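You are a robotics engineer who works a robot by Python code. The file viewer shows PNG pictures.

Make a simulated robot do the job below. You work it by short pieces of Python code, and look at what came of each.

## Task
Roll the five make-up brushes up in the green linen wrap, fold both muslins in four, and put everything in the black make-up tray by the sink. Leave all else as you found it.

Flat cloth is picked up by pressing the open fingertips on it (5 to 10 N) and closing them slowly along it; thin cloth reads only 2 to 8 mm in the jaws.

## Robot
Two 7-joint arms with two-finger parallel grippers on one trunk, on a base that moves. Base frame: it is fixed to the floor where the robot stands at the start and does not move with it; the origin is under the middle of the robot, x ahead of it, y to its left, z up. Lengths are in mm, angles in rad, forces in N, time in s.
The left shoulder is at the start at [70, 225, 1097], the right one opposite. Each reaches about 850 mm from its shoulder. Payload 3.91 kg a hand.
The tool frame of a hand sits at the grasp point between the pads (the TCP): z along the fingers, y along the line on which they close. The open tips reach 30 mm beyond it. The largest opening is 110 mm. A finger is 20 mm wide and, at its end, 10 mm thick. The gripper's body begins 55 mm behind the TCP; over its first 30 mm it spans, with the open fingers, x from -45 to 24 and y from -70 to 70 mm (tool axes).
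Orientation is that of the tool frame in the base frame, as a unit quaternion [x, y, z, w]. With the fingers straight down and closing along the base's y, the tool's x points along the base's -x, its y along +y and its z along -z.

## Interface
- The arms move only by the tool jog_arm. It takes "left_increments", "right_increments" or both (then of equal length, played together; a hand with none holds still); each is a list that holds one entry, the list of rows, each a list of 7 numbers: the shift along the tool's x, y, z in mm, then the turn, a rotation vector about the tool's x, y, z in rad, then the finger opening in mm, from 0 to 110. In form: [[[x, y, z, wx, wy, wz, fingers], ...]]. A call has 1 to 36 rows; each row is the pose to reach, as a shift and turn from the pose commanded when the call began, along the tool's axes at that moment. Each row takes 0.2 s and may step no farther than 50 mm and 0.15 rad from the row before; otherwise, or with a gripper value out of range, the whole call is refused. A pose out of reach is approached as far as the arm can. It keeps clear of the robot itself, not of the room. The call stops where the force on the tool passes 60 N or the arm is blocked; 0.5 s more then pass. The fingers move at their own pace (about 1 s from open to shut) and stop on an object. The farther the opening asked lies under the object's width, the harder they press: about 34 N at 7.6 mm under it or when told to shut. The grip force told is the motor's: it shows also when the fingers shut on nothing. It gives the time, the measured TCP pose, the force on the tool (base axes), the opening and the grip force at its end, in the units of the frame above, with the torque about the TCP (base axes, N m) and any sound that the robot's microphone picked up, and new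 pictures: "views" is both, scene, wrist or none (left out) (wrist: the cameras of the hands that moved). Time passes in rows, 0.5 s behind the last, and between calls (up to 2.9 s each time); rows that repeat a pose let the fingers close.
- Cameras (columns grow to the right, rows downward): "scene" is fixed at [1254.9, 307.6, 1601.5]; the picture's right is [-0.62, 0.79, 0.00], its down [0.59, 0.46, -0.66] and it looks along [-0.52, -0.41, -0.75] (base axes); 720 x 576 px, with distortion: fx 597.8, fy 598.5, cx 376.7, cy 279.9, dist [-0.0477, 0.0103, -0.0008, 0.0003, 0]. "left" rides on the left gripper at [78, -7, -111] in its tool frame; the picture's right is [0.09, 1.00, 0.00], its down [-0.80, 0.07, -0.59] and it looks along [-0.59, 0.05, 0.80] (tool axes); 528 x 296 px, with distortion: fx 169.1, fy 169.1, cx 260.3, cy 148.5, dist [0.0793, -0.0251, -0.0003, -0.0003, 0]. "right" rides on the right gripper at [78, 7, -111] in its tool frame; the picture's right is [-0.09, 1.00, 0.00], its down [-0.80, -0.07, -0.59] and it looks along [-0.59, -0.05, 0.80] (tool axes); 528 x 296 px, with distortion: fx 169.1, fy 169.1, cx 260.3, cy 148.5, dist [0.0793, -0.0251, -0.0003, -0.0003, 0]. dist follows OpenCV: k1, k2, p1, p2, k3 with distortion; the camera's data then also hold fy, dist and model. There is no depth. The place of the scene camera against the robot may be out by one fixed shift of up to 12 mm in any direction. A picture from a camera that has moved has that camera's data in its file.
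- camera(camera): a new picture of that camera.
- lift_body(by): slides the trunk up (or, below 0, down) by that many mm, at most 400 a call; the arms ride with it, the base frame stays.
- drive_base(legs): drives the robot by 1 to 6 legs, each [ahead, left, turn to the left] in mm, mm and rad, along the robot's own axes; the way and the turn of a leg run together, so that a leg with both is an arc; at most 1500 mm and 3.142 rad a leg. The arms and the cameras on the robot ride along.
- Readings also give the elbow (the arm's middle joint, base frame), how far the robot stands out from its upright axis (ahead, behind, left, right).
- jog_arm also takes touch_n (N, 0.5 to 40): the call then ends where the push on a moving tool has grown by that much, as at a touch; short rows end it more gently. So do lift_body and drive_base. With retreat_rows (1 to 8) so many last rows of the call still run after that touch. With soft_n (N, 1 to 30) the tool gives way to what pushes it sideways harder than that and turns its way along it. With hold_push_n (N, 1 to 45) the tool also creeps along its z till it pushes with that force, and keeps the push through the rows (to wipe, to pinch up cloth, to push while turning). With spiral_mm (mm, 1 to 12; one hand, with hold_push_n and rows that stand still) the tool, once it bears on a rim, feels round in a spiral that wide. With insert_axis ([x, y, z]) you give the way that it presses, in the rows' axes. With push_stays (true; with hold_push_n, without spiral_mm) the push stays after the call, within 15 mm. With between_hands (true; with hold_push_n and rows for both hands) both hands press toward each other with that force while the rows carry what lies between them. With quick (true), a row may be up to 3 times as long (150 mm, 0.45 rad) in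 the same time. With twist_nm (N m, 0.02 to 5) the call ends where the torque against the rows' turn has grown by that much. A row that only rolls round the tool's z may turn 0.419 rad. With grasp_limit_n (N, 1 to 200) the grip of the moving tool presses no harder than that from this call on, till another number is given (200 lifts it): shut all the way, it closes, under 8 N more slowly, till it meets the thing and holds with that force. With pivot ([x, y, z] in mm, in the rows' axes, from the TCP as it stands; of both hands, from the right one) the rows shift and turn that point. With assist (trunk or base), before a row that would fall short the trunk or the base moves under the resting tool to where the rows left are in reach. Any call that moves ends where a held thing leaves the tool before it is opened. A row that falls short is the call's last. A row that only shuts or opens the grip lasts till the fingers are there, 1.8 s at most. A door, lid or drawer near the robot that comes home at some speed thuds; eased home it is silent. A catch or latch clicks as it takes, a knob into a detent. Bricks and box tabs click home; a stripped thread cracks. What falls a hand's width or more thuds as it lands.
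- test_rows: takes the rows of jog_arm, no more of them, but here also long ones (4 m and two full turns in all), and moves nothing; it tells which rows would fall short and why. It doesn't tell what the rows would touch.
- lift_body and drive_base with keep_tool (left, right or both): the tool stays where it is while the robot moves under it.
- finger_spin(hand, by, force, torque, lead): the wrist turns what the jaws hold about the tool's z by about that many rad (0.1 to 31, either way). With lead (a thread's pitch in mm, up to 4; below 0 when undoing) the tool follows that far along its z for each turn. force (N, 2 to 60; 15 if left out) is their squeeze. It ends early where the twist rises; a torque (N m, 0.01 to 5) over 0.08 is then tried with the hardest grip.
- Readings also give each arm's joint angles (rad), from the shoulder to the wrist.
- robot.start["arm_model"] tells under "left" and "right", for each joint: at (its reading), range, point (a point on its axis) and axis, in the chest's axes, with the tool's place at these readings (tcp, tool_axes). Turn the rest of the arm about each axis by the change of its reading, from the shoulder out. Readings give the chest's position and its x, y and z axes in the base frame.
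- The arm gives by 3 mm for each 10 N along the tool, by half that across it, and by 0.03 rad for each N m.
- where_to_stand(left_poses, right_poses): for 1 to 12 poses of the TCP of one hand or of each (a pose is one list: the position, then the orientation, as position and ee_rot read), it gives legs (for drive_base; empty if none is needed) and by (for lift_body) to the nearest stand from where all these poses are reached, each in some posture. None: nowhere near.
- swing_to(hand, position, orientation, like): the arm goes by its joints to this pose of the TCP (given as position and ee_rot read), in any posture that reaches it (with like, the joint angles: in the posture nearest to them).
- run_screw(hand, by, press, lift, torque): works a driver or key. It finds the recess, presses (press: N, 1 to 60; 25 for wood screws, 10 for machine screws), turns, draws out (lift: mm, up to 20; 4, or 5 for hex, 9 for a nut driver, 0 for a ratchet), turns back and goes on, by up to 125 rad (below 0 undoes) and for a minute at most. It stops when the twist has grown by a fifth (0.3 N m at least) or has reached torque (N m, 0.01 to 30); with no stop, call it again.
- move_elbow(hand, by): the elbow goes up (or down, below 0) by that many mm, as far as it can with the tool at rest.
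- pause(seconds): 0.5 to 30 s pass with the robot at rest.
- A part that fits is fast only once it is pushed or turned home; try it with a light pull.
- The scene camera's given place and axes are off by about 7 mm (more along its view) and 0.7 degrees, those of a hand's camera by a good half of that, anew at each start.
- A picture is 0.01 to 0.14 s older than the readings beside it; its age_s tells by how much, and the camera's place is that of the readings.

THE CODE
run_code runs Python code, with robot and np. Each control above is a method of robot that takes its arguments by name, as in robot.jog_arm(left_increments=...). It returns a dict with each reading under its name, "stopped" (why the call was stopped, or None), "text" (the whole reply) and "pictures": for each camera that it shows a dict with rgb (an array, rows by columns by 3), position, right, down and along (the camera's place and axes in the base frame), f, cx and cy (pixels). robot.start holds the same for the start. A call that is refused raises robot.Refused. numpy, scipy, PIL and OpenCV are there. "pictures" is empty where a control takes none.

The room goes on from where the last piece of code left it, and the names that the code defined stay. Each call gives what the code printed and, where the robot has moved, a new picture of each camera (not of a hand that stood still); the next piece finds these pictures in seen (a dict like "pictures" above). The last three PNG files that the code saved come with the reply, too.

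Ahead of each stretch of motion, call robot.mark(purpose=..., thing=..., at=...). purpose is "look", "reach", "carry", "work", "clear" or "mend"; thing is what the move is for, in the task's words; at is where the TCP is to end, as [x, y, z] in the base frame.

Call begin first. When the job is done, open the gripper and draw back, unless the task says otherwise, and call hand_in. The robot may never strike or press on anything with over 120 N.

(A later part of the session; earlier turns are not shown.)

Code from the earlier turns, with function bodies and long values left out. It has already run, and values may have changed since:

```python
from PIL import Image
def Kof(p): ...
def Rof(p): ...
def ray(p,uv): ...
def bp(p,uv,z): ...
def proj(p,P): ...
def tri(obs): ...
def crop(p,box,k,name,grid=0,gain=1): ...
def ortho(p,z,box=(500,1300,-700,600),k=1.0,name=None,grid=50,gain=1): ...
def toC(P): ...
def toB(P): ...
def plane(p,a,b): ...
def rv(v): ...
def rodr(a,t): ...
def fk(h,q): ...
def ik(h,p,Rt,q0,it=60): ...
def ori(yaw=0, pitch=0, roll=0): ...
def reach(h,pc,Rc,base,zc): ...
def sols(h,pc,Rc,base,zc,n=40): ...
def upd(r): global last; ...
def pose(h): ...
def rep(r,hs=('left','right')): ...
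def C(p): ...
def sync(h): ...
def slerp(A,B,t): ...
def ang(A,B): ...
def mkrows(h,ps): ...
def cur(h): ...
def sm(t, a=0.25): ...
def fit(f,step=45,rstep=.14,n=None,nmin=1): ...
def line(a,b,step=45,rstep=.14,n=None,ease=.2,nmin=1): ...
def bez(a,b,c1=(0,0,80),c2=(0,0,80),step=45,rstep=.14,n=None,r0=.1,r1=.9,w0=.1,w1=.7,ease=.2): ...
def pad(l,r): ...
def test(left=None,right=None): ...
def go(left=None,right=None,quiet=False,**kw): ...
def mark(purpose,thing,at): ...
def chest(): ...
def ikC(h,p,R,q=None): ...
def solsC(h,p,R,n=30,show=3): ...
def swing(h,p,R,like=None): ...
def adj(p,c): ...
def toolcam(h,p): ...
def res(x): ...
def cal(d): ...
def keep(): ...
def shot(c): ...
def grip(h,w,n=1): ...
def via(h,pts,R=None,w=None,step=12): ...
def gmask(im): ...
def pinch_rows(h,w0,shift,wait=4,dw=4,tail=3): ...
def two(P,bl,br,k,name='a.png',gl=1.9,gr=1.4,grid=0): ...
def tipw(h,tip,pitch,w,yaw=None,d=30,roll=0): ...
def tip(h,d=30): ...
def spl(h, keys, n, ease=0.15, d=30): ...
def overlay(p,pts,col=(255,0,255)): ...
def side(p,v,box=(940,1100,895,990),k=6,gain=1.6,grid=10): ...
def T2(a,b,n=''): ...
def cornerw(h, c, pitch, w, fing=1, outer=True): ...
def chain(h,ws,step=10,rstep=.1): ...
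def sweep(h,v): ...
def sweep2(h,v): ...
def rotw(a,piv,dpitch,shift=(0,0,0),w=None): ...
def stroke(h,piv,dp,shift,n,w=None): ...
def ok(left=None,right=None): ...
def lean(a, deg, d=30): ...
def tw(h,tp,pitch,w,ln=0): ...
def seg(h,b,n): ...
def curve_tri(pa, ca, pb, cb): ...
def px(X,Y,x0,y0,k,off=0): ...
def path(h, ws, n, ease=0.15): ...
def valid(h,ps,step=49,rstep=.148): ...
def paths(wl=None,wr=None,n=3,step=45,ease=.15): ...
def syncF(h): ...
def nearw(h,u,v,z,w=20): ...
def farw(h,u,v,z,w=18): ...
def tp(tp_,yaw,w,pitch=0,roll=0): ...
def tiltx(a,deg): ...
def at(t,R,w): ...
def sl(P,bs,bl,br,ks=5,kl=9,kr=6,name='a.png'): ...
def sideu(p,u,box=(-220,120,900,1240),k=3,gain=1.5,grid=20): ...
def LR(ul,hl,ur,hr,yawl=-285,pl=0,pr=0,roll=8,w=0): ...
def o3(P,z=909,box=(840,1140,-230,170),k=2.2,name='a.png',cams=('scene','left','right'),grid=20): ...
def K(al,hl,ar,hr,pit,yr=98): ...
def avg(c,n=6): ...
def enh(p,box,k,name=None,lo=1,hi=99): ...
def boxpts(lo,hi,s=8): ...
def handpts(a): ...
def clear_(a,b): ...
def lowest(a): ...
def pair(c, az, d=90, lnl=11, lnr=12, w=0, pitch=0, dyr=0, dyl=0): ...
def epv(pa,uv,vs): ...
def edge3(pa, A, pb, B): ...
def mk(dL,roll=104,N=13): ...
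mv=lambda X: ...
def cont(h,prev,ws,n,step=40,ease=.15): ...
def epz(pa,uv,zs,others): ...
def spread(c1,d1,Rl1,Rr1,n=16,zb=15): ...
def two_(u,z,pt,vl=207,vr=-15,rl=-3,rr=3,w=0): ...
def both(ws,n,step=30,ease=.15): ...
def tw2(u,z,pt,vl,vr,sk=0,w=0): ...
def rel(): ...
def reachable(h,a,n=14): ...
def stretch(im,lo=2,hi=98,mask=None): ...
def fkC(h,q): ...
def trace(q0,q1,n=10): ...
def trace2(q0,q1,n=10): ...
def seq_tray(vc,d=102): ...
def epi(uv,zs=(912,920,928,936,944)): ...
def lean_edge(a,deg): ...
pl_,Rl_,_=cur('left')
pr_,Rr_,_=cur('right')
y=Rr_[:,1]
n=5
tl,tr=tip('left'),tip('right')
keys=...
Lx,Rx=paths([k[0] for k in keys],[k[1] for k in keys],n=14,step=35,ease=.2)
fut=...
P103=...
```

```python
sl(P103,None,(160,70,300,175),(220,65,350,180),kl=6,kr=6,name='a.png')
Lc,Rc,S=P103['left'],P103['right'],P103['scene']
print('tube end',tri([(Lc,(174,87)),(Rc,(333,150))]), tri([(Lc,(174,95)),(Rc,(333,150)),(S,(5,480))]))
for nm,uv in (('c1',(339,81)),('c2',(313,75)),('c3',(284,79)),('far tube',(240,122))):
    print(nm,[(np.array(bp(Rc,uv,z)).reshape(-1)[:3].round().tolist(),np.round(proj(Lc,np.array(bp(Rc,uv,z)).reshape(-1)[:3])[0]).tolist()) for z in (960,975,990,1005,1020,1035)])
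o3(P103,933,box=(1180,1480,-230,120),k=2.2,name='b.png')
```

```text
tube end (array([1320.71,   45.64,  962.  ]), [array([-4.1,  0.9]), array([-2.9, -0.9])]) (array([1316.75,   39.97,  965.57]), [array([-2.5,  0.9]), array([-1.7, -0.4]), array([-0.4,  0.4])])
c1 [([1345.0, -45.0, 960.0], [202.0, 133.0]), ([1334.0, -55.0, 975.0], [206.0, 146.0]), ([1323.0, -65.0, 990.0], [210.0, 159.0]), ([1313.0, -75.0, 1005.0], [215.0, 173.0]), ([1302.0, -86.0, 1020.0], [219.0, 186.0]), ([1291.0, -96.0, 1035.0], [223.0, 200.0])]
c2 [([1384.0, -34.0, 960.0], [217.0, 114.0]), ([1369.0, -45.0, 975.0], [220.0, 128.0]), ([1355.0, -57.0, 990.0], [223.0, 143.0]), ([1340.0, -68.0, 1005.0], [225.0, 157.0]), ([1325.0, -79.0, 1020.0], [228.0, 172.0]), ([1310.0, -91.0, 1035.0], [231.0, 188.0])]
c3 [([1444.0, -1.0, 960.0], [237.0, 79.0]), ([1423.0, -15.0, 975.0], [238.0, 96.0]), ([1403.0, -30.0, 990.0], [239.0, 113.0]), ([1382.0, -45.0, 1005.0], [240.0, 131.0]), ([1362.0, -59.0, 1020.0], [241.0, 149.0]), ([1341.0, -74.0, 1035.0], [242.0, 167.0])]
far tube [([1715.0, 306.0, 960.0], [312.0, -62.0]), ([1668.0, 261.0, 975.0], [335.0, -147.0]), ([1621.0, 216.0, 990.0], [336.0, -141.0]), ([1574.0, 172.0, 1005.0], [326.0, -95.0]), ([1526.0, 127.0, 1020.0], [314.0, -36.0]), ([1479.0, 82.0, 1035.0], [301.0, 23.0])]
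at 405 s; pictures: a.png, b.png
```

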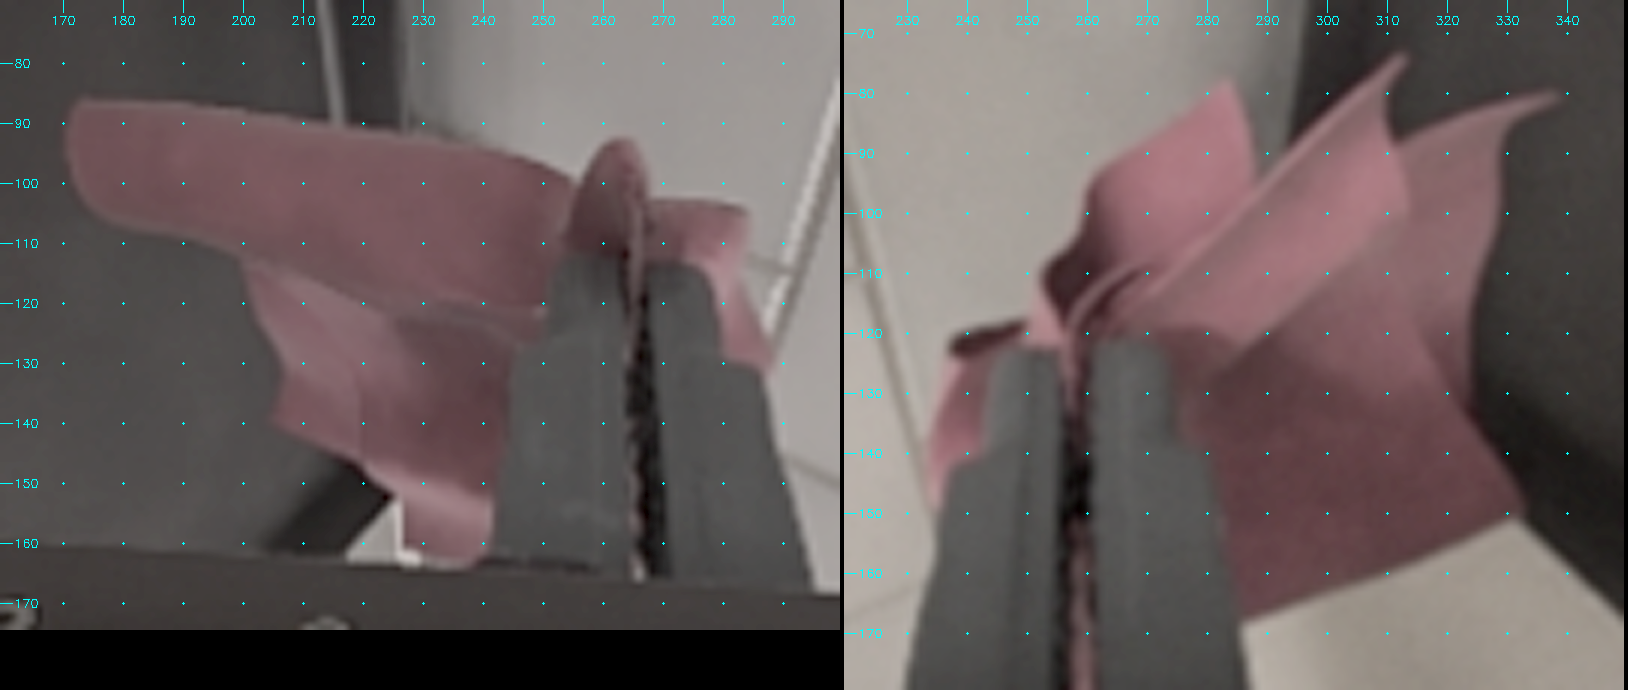

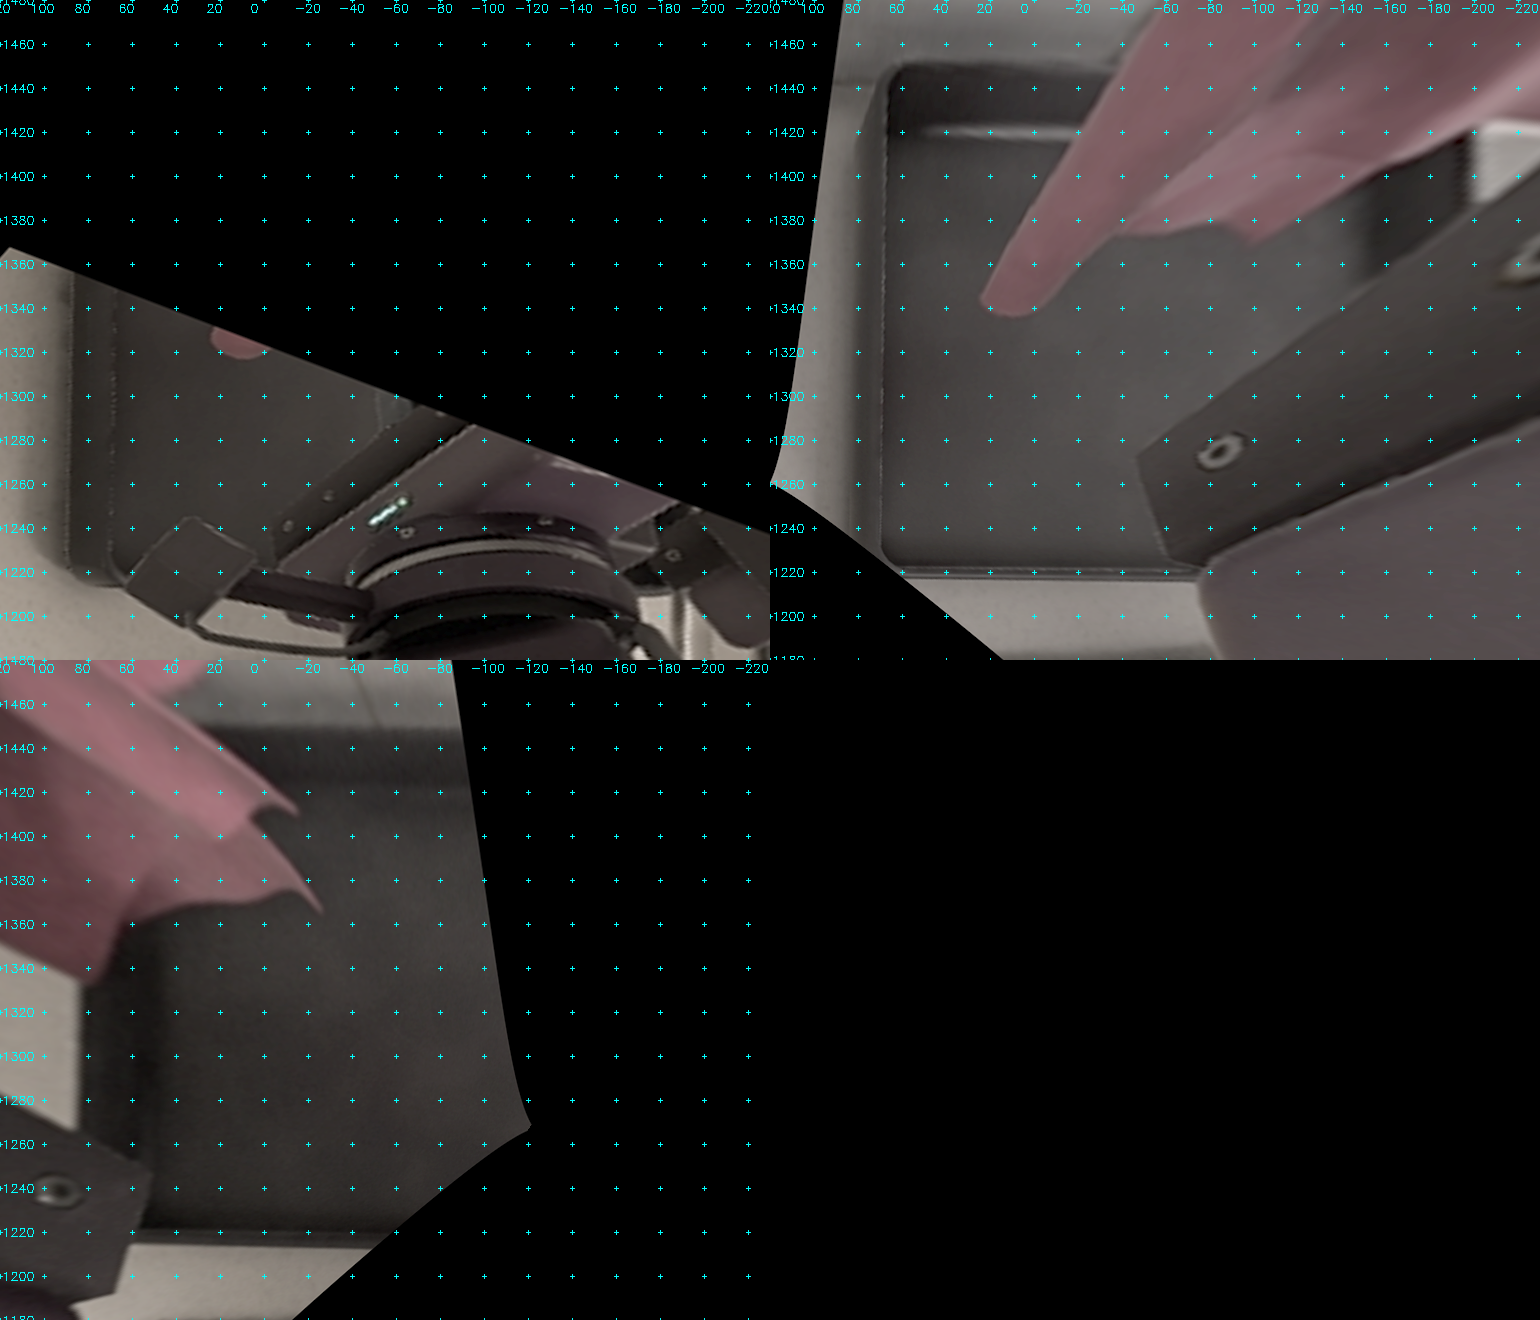

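```python
print('far tube',tri([(Lc,(284,103)),(Rc,(238,123))]),tri([(Lc,(288,130)),(Rc,(234,150))]))
print('c1',tri([(Lc,(205,140)),(Rc,(339,81))]),'c2',tri([(Lc,(227,161)),(Rc,(313,75))]),'c3',tri([(Lc,(240,160)),(Rc,(284,79))]))
print('horn',np.array(bp(Lc,(263,92),1068)).round())
def bodyclear(a):
    Q=handpts(a);m=(Q[:,0]>1212)&(Q[:,0]<1226);return (Q[m,2].min()-940).round() if m.any() else None
for u,z,pt in ((1420,1015,66),(1400,1015,62),(1380,1000,62),(1350,975,56),(1320,950,46),(1310,940,40),(1330,940,42),(1330,932,38)):
    l,r_=pair((u,0,z),90,87,15,15,0,pt,2,0);print(u,z,pt,ok([l],[r_]),bodyclear(l),lowest(l))
```

```text
far tube (array([1408.72,   16.26, 1059.18]), [array([0.9, 0.2]), array([ 0.9, -0.2])]) (array([1366.24,   15.36, 1083.76]), [array([1.2, 0.3]), array([ 1.2, -0.3])])
c1 (array([1339.85,  -49.97,  968.31]), [array([-0.4,  0.1]), array([-0.6, -0.1])]) c2 (array([1336.56,  -70.9 , 1009.34]), [array([-0.5,  0.1]), array([-0.9, -0. ])]) c3 (array([1348.48,  -67.94, 1028.  ]), [array([ 0.8, -0.1]), array([ 1.4, -0. ])])
horn [[1316.   87. 1068.]]
1420 1015 66 True 109.0 [1322.   89.  982.]
1400 1015 62 True 114.0 [1300.   89.  989.]
1380 1000 62 True 60.0 [1280.   89.  974.]
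1350 975 56 True 33.0 [1248.   89.  959.]
1320 950 46 True 12.0 [1217.   89.  952.]
1310 940 40 True 18.0 [1208.   89.  953.]
1330 940 42 True 11.0 [1227.   89.  950.]
1330 932 38 True 12.0 [1228.   89.  949.]
at 406 s; pictures: scene
```

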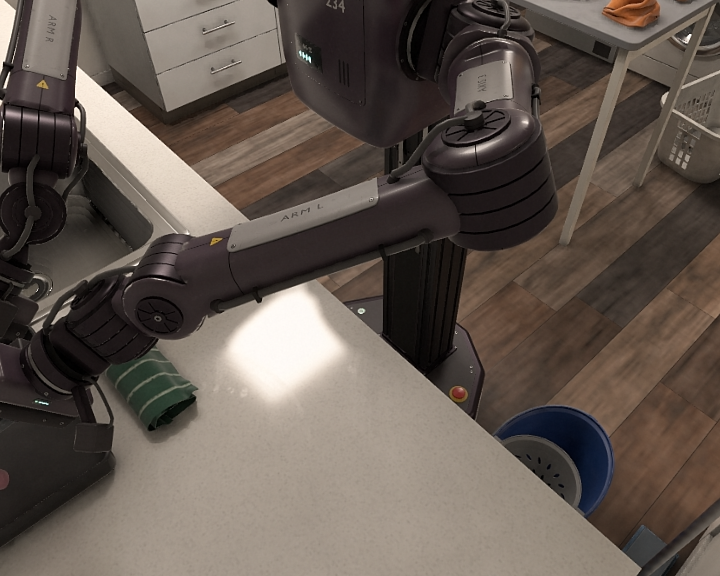

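```python
K=lambda u,z,pt,v=0,d=88,ll=5,lr=19,w=0:pair((u,v,z),90,d,ll,lr,w,pt,2,0)
keys=[K(1366,1042,63,2,88,9,17),K(1379,1018,64),K(1356,1006,63),K(1331,990,60),K(1314,968,52),K(1308,950,44)]
Lx,Rx=paths([k[0] for k in keys],[k[1] for k in keys],n=20,step=20,ease=.15)
print(len(Lx),min(round(clear_(a,b)) for a,b in zip(Lx,Rx)),[bodyclear(a) for a in Lx[-4:]],[bodyclear(a) for a in Rx[-4:]])
if ok(Lx,Rx):
    mark('carry','pink muslin into the tray',Lx[-1][0])
    r=go(Lx,Rx)
    P104={c:avg(c,4) for c in ('scene','left','right')}
    o3(P104,916,box=(1200,1470,-140,120),k=2.9,name='b.png',cams=('left','right'))
    sl(P104,None,(190,40,400,175),(130,40,340,185),kl=4,kr=4,name='a.png')
```

```text
20 32 [np.float64(35.0), np.float64(34.0), np.float64(33.0), np.float64(32.0)] [np.float64(24.0), np.float64(22.0), np.float64(21.0), np.float64(21.0)]
t 410.1 stopped None
  left [1287.    43.9  971.6] z [ 0.69 -0.09 -0.72] x [ 0.07  1.   -0.07] F [-0.4 -3.   3.3] w 2.3 gf 19.8 q [ 1.69  0.56 -2.04  1.38 -0.58 -0.33  0.74]
  right [1289.8  -52.6  970.5] z [ 0.65  0.33 -0.68] x [ 0.26 -0.94 -0.21] F [1.3 1.5 0.8] w 3.0 gf 21.1 q [ 1.63  0.09 -2.04  1.08 -0.49 -0.2   0.87]
at 410 s; pictures: scene, right, left, b.png, a.png
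```

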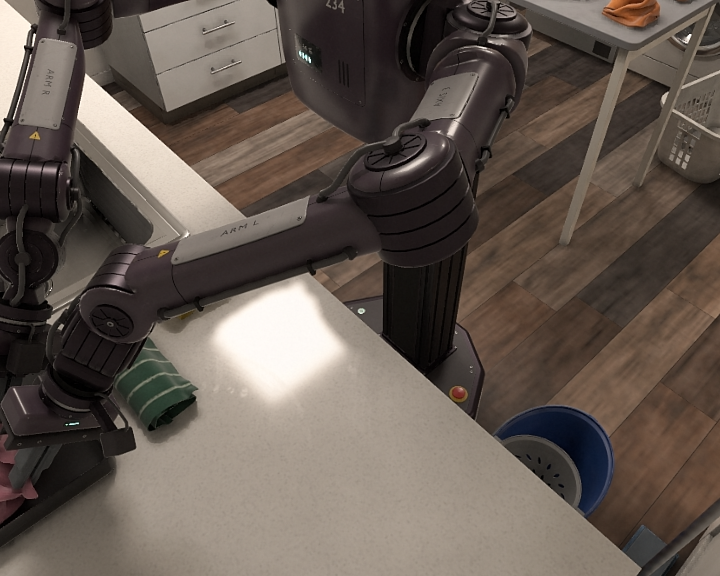

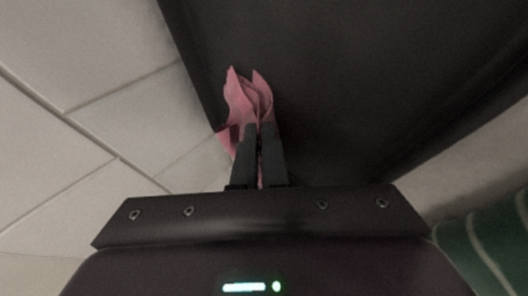

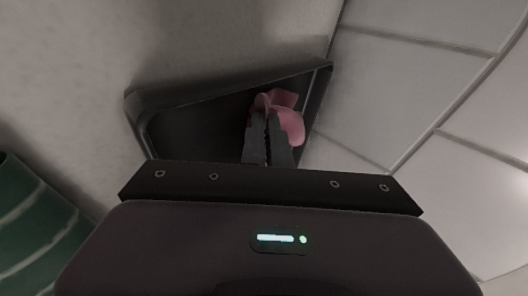

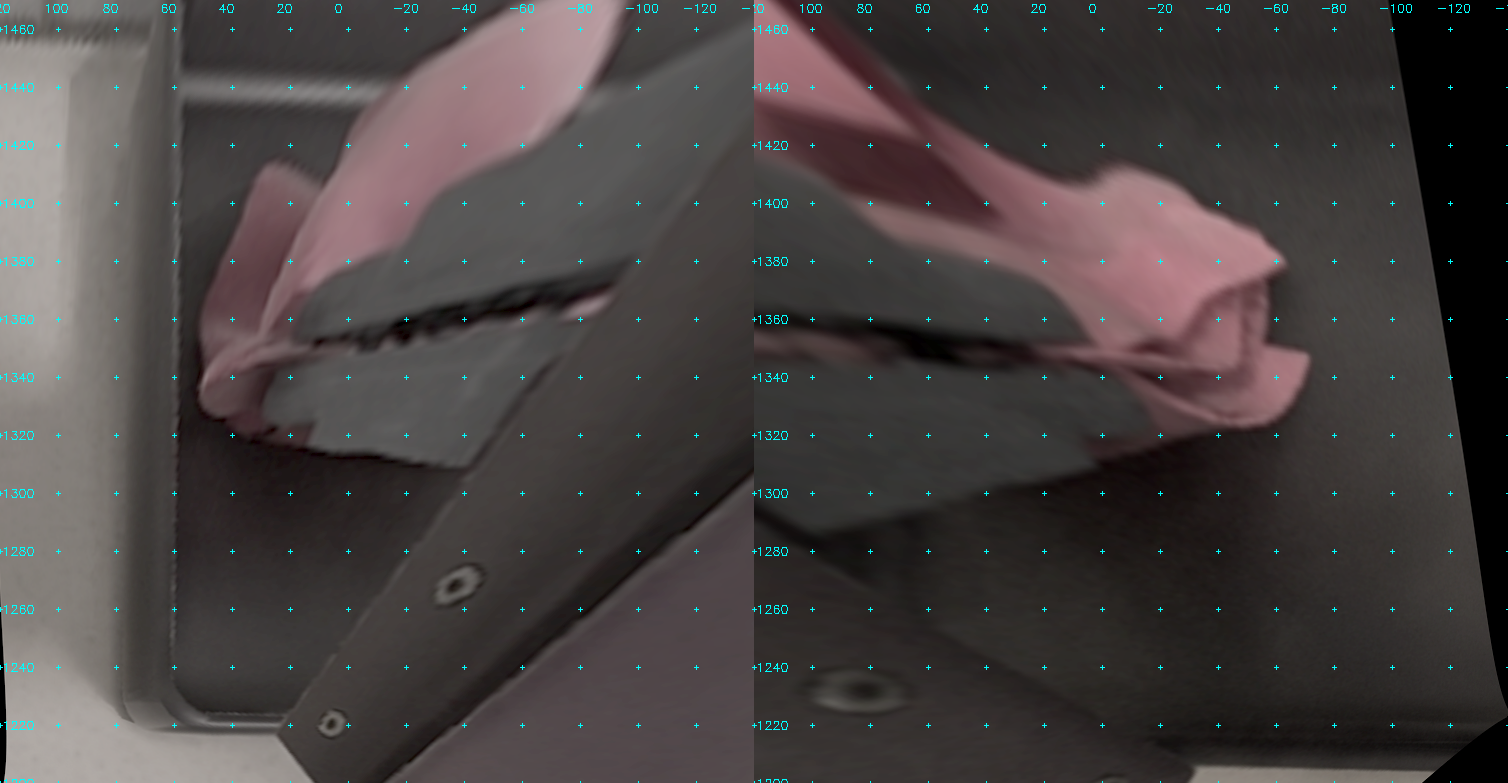

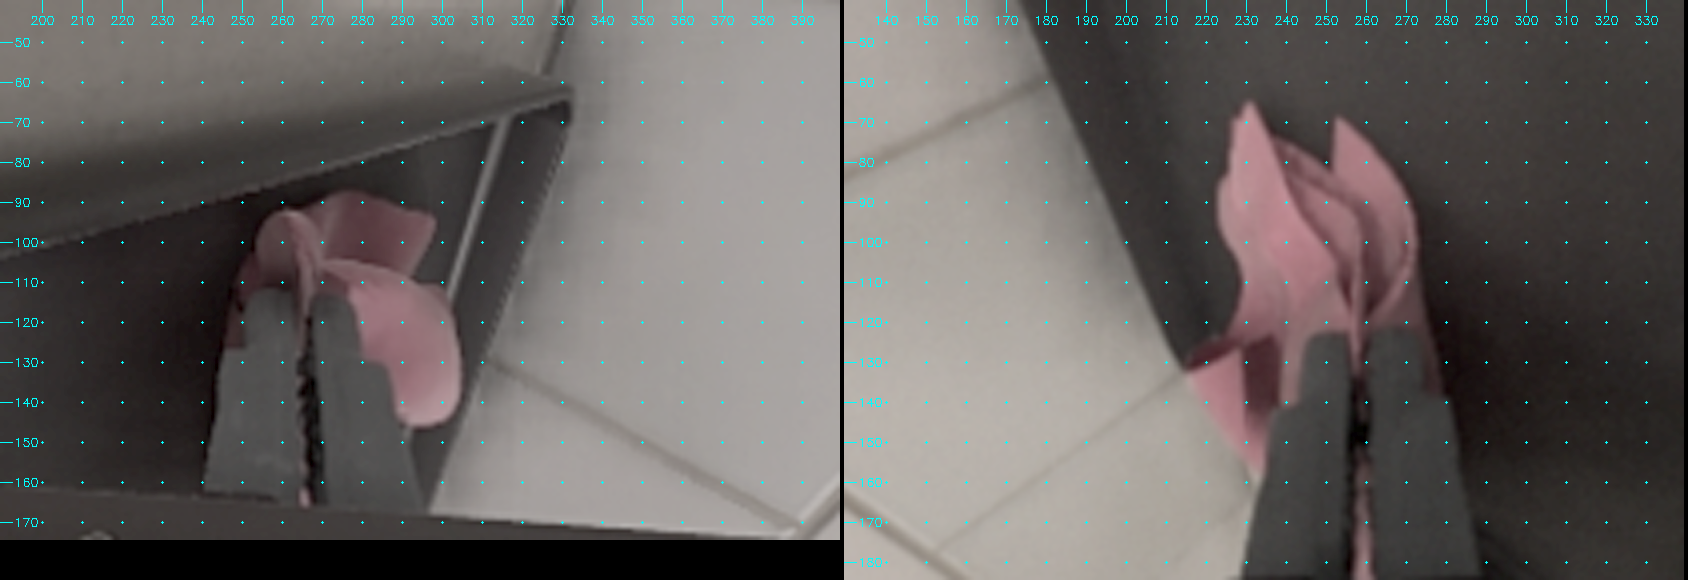

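```python
keys=[K(1315,940,41,1),K(1322,931,37,2)]
Lx,Rx=paths([k[0] for k in keys],[k[1] for k in keys],n=4,step=12,ease=.15)
def relse(a,w=22,back=48,up=14,n=6):
    p,R,_=a;o=[(p,R,w)]*2
    for i in range(1,n+1):
        s=sm(i/n,.3);o.append((p-R[:,2]*back*s+np.array([0,0,up*s*s]),R,w+6*s))
    return o
L2,R2=relse(Lx[-1]),relse(Rx[-1])
print([bodyclear(a) for a in Lx+L2],[bodyclear(a) for a in Rx+R2],lowest(L2[-1]),lowest(R2[-1]))
if ok(Lx+L2,Rx+R2):
    r=go(Lx,Rx)
    mark('clear','pink muslin, let go in the tray',L2[-1][0])
    r=go(L2,R2)
    P105={c:avg(c,6) for c in ('scene','left','right')}
    o3(P105,920,box=(1200,1470,-140,120),k=2.9,name='b.png',cams=('left','right'))
    sl(P105,(0,420,90,540),(190,40,400,175),(130,40,340,185),ks=4,kl=3,kr=3,name='a.png')
```

```text
[np.float64(30.0), np.float64(22.0), np.float64(15.0), np.float64(15.0), np.float64(15.0), np.float64(15.0), np.float64(17.0), np.float64(31.0), np.float64(47.0), np.float64(66.0), np.float64(83.0), np.float64(85.0)] [np.float64(18.0), np.float64(10.0), np.float64(9.0), np.float64(8.0), np.float64(8.0), np.float64(8.0), np.float64(10.0), np.float64(18.0), np.float64(35.0), np.float64(52.0), np.float64(69.0), np.float64(73.0)] [1188.   82. 1007.] [1197. -110.  998.]
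t 411.4 stopped None
  left [1303.8   45.4  956.9] z [ 0.61 -0.09 -0.79] x [ 0.06  1.   -0.07] F [-1.8 -3.5  3.6] w 2.3 gf 19.4 q [ 1.65  0.46 -2.02  1.18 -0.67 -0.17  0.73]
  right [1306.8  -50.9  954. ] z [ 0.56  0.33 -0.76] x [ 0.23 -0.94 -0.24] F [ 0.5  2.  -0.5] w 3.0 gf 21.1 q [ 1.57 -0.02 -2.03  0.8  -0.57  0.02  0.84]
t 414.7 stopped None
  left [1275.6   52.2 1006.4] z [ 0.6  -0.09 -0.8 ] x [ 0.05  1.   -0.07] F [-0.1  0.3  0.6] w 27.2 gf 0.1 q [ 1.76  0.57 -1.96  1.37 -0.8  -0.2   0.77]
  right [1279.3  -66.9 1004.9] z [ 0.56  0.32 -0.76] x [ 0.22 -0.95 -0.24] F [ 1.6 -0.5 -0.1] w 27.9 gf 0.1 q [ 1.7   0.14 -1.96  1.1  -0.67 -0.07  0.9 ]
at 415 s; pictures: scene, right, left, b.png, a.png
```

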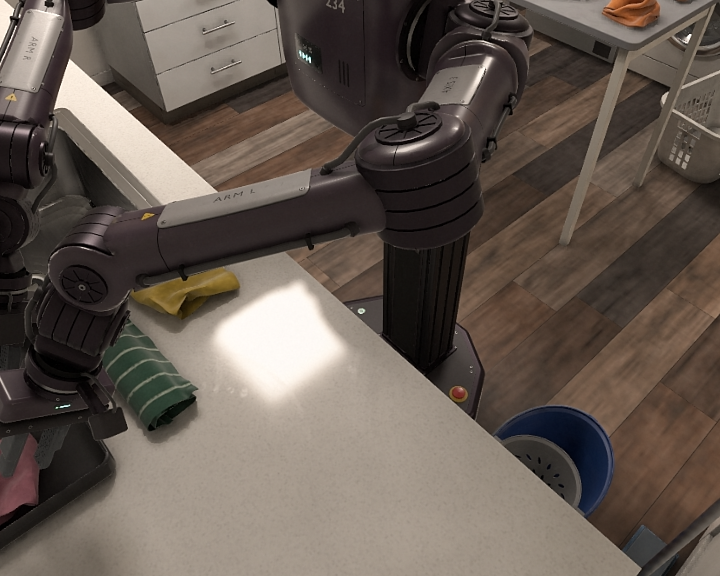

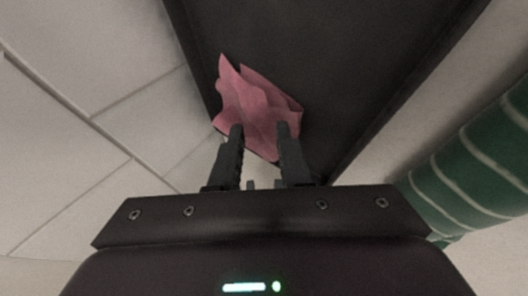

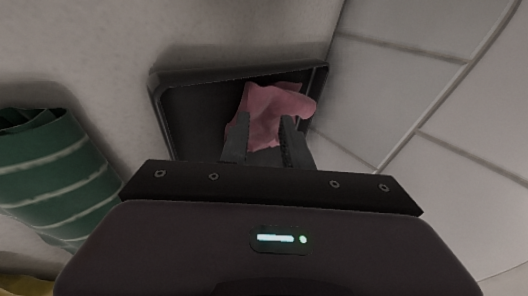

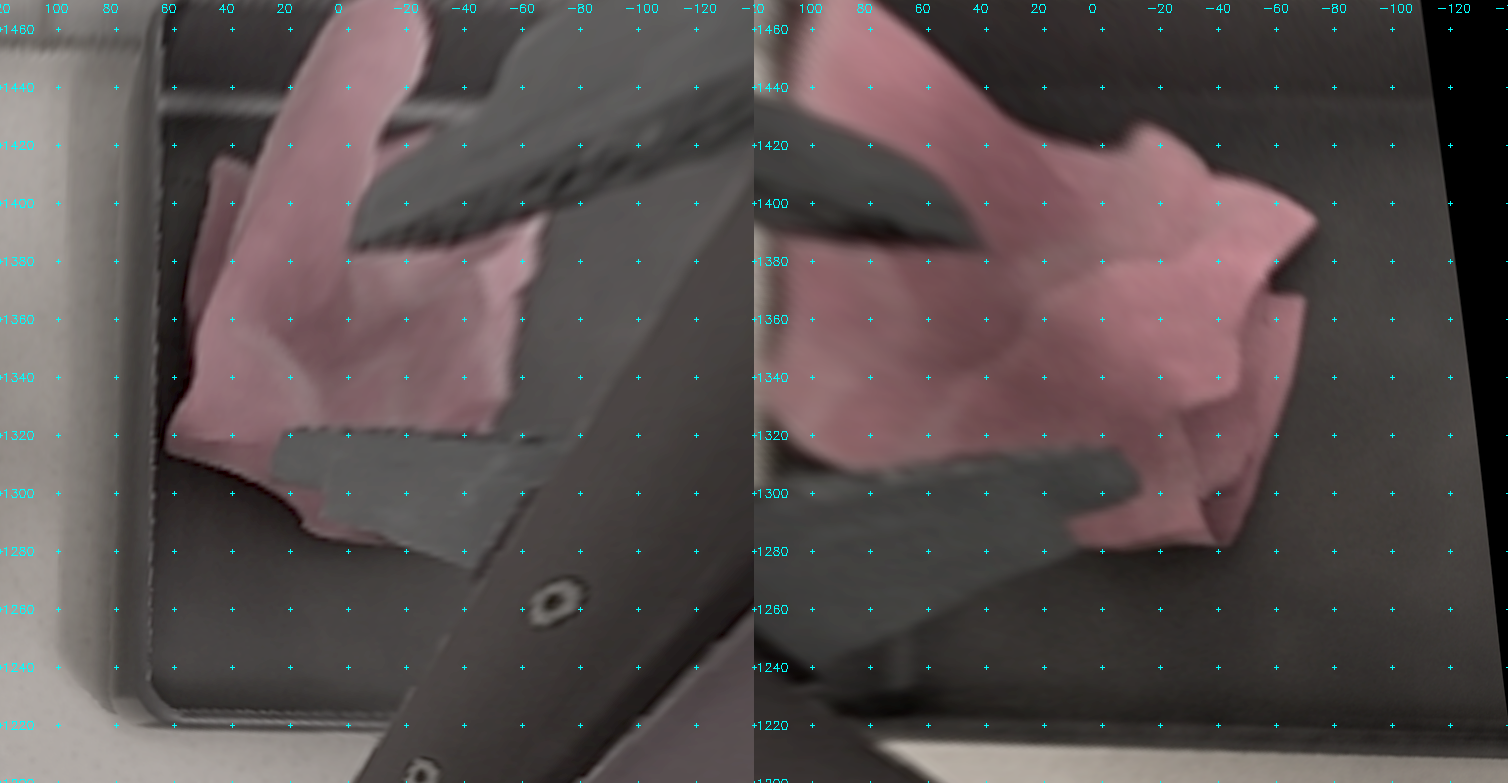

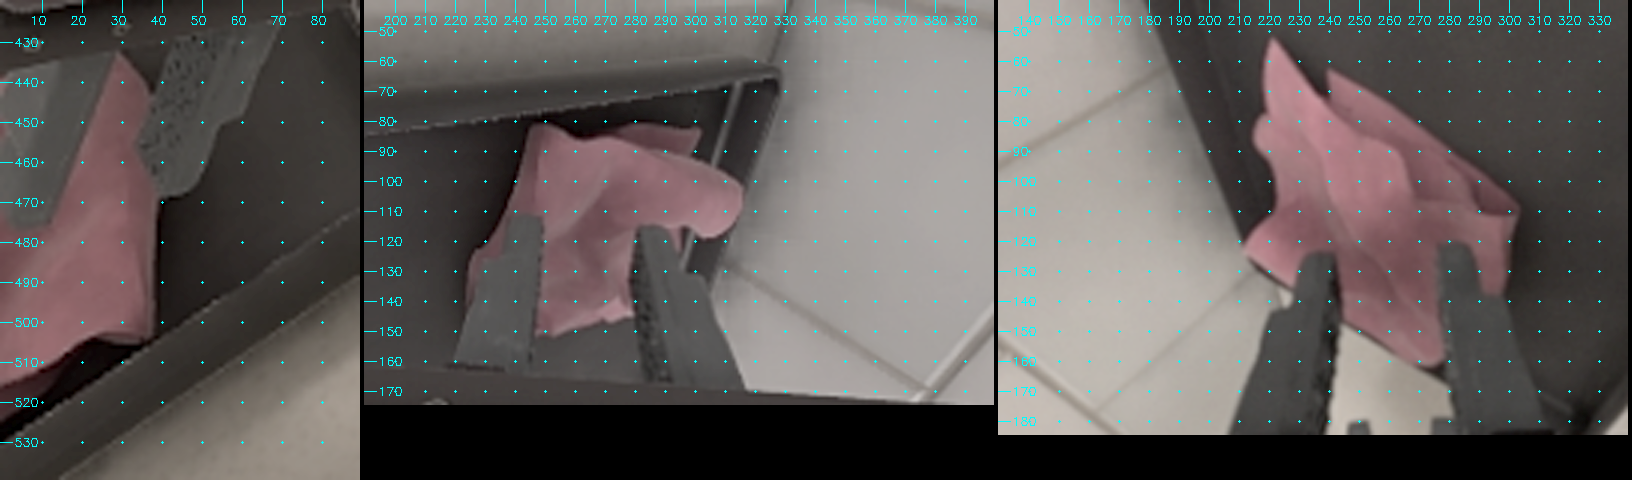

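```python
Lc,Rc,S=P105['left'],P105['right'],P105['scene']
sl(P105,None,(215,70,330,165),(200,45,315,170),kl=7,kr=6,name='a.png')
print('tube end',tri([(Lc,(315,104)),(Rc,(212,121))]))
print('horn',tri([(Lc,(247,81)),(Rc,(275,162)),(S,(38,503))]))
print('spine right',tri([(Rc,(303,110)),(S,(30,433))]))
print('top corner',tri([(Lc,(279,145)),(Rc,(221,52))]))
print('low tube end',np.array(bp(Lc,(301,82),913)).round())
```

```text
tube end (array([1417.79,   25.11,  951.52]), [array([0.2, 0.1]), array([ 0.2, -0.1])])
horn (array([1304.5 ,   70.51,  936.97]), [array([-0.6, -0. ]), array([-0.1,  0.1]), array([-0.5,  0.1])])
spine right (array([1280.79,  -38.05,  916.05]), [array([2.2, 0.7]), array([-2.2,  0.8])])
top corner (array([1398.46,  -71.73,  916.48]), [array([-0., -0.]), array([-0.1,  0. ])])
low tube end [[1421.   43.  913.]]
at 415 s; pictures: a.png
```

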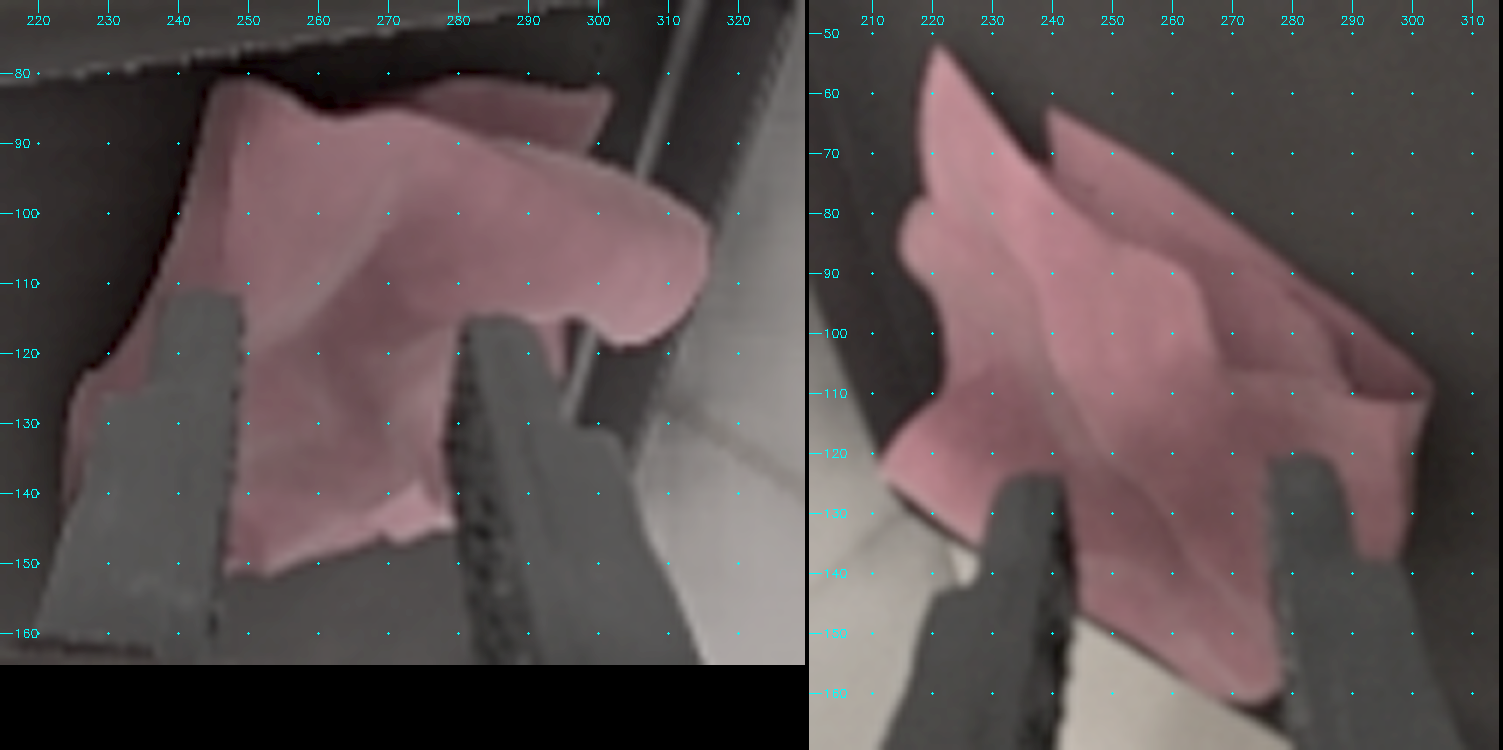

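```python
def rimclear(a):
    Q=handpts(a)
    du=np.maximum(np.maximum(1219-Q[:,0],Q[:,0]-1443),0);dv=np.maximum(np.maximum(-192-Q[:,1],Q[:,1]-72),0)
    ins=np.minimum(np.minimum(Q[:,0]-1219,1443-Q[:,0]),np.minimum(Q[:,1]+192,72-Q[:,1]))
    dh=np.where(ins>0,ins,np.hypot(du,dv));dh=np.maximum(dh-2,0)
    return round(float(np.hypot(dh,np.maximum(Q[:,2]-940,0)).min()))
for t_,pt,rl in (((1324,48,917),28,0),((1324,48,917),24,-4),((1365,40,917),33,0),((1400,32,917),38,0),((1400,32,917),42,0),((1400,32,917),35,0)):
    a=tp(t_,-90,0,pt,rl);print(t_,pt,rl,ok(left=[a]),rimclear(a),lowest(a),clear_(a,cur('right')).round())
```

```text
(1324, 48, 917) 28 0 True 12 [1222.   23.  959.] 41.0
(1324, 48, 917) 24 -4 True 10 [1226.   78.  964.] 52.0
(1365, 40, 917) 33 0 True 12 [1260.   15.  950.] 32.0
(1400, 32, 917) 38 0 True 14 [1293.    7.  941.] 26.0
(1400, 32, 917) 42 0 True 14 [1291.    7.  933.] 24.0
(1400, 32, 917) 35 0 True 15 [1294.    7.  946.] 31.0
at 415 s; pictures: scene
```

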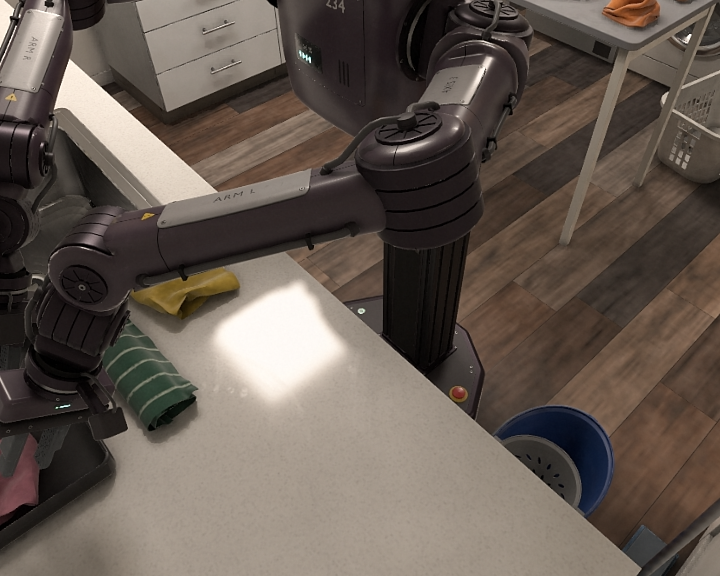

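```python
a1=tp((1327,49,952),-90,0,26,-2);a2=tp((1327,49,926),-90,0,26,-2);a3=tp((1327,49,912),-90,0,26,-2)
Lx=paths([tp((1315,50,972),-90,8,30,-3),a1,a2],None,n=6,step=20)[0]
if ok(left=Lx+[a3]):
    mark('work','pink muslin, press its crease flat',a3[0])
    go(left=Lx,quiet=True)
    r=go(left=line(cur('left'),a3,n=4,ease=0),touch_n=10)
    print(pose('left')[0]+30*pose('left')[1][:,2])
    P106={c:avg(c,4) for c in ('scene','left','right')}
    sl(P106,None,(215,50,345,165),(200,45,315,170),kl=6,kr=6,name='a.png')
```

```text
t 418.4 stopped stopped in row 4 (left hand): the force on the tool changed by as much as was asked; the commanded pose now lies on the row's line, as far along as the tool got
  left [1315.3   50.1  948.7] z [ 0.45 -0.04 -0.89] x [ 0.02  1.   -0.03] F [-0.3  0.9  3.2] w 0.0 gf 18.0 q [ 1.62  0.27 -1.99  0.83 -0.89  0.05  0.66]
[1328.64   48.99  921.87]
at 418 s; pictures: scene, left, a.png
```

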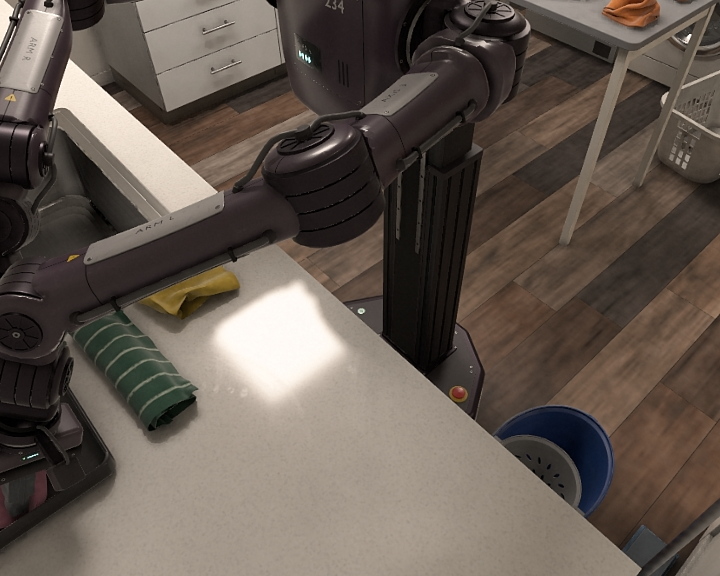

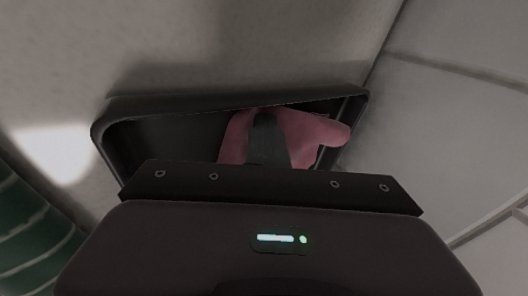

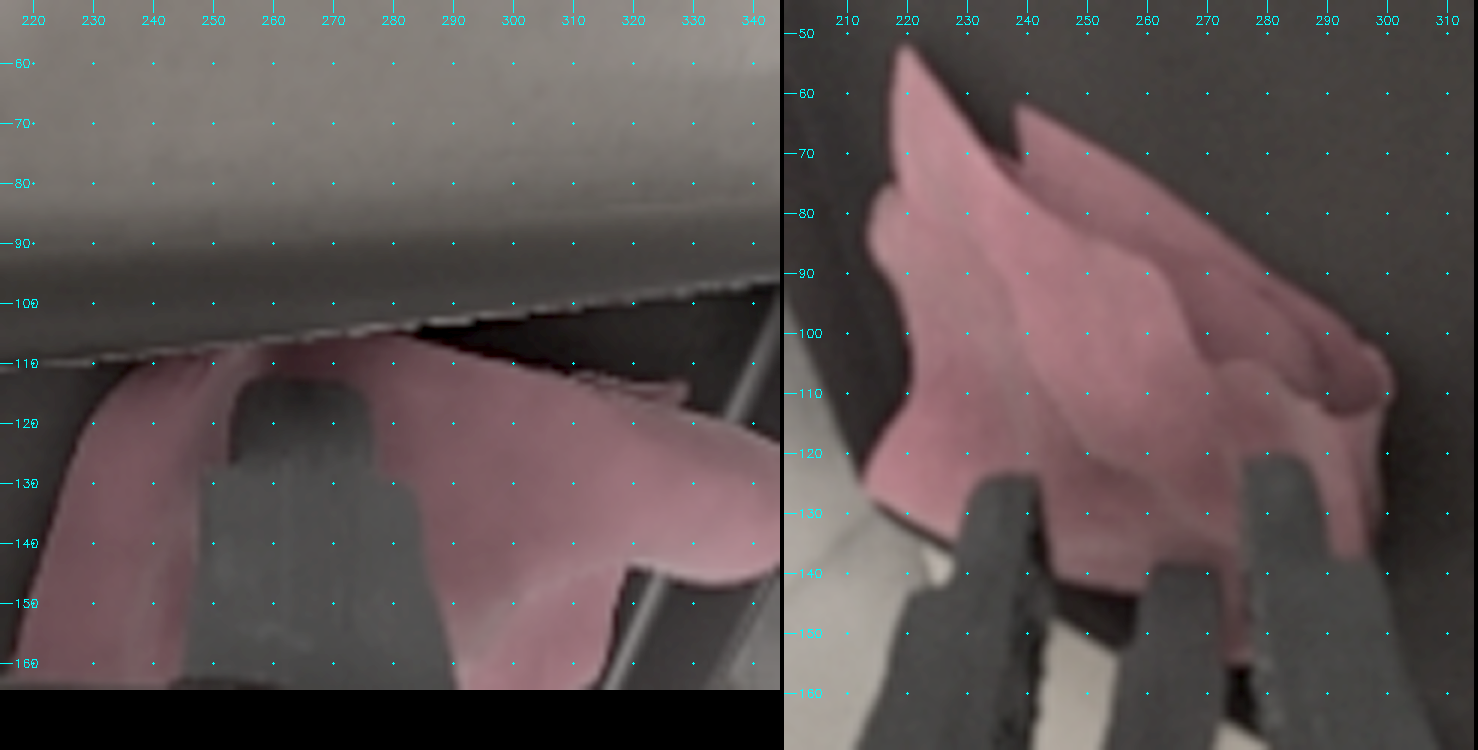

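```python
ws=[tp((1330,48,940),-90,0,27,-1),tp((1350,43,950),-90,0,30,0),tp((1364,40,938),-90,0,32,0),tp((1364,42,920),-90,0,32,0)]
L1=path('left',ws,8);L1+=[L1[-1]]
ws=[tp((1367,41,942),-90,0,33,0),tp((1388,31,955),-90,0,35,0),tp((1401,28,942),-90,0,36,0),tp((1402,37,920.5),-90,0,36,0)]
L2=cont('left',L1[-1],ws,8);L2+=[L2[-1]]
L3=cont('left',L2[-1],[tp((1398,37,945),-90,0,36,0),tp((1350,40,985),-90,6,36,-2)],6)
print(min(rimclear(a) for a in L1+L2+L3),min(clear_(a,cur('right')) for a in L1+L2+L3).round())
if valid('left',L1+L2+L3) and ok(left=L1+L2+L3):
    mark('work','pink muslin, press its crease flat',L2[-1][0])
    r=go(left=L1);r=go(left=L2)
    mark('clear','pink muslin',L3[-1][0]);r=go(left=L3)
    P107={c:avg(c,4) for c in ('scene','left','right')}
    sl(P107,None,(190,50,345,165),(200,45,315,170),kl=6,kr=6,name='a.png')
```

```text
10 29.0
t 420.5 stopped None
  left [1347.    41.5  947.4] z [ 0.53 -0.   -0.85] x [0. 1. 0.] F [-0.6 -0.6  7.7] w 0.0 gf 17.9 q [ 1.57  0.17 -2.    0.66 -0.82  0.02  0.62]
t 422.6 stopped None
  left [1387.3   34.6  947.1] z [ 0.59  0.   -0.81] x [-0.  1.  0.] F [-1.1 -0.7 10.6] w 0.0 gf 17.7 q [ 1.46 -0.11 -2.48  0.2  -0.6   0.4   0.89]
t 424.3 stopped None
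  left [1331.1   41.3 1008.3] z [ 0.58 -0.03 -0.81] x [ 0.02  1.   -0.02] F [0.1 0.2 0.3] w 6.0 gf 0.2 q [ 1.73  0.33 -2.    1.   -0.83 -0.07  0.74]
at 424 s; pictures: scene, left, a.png
```

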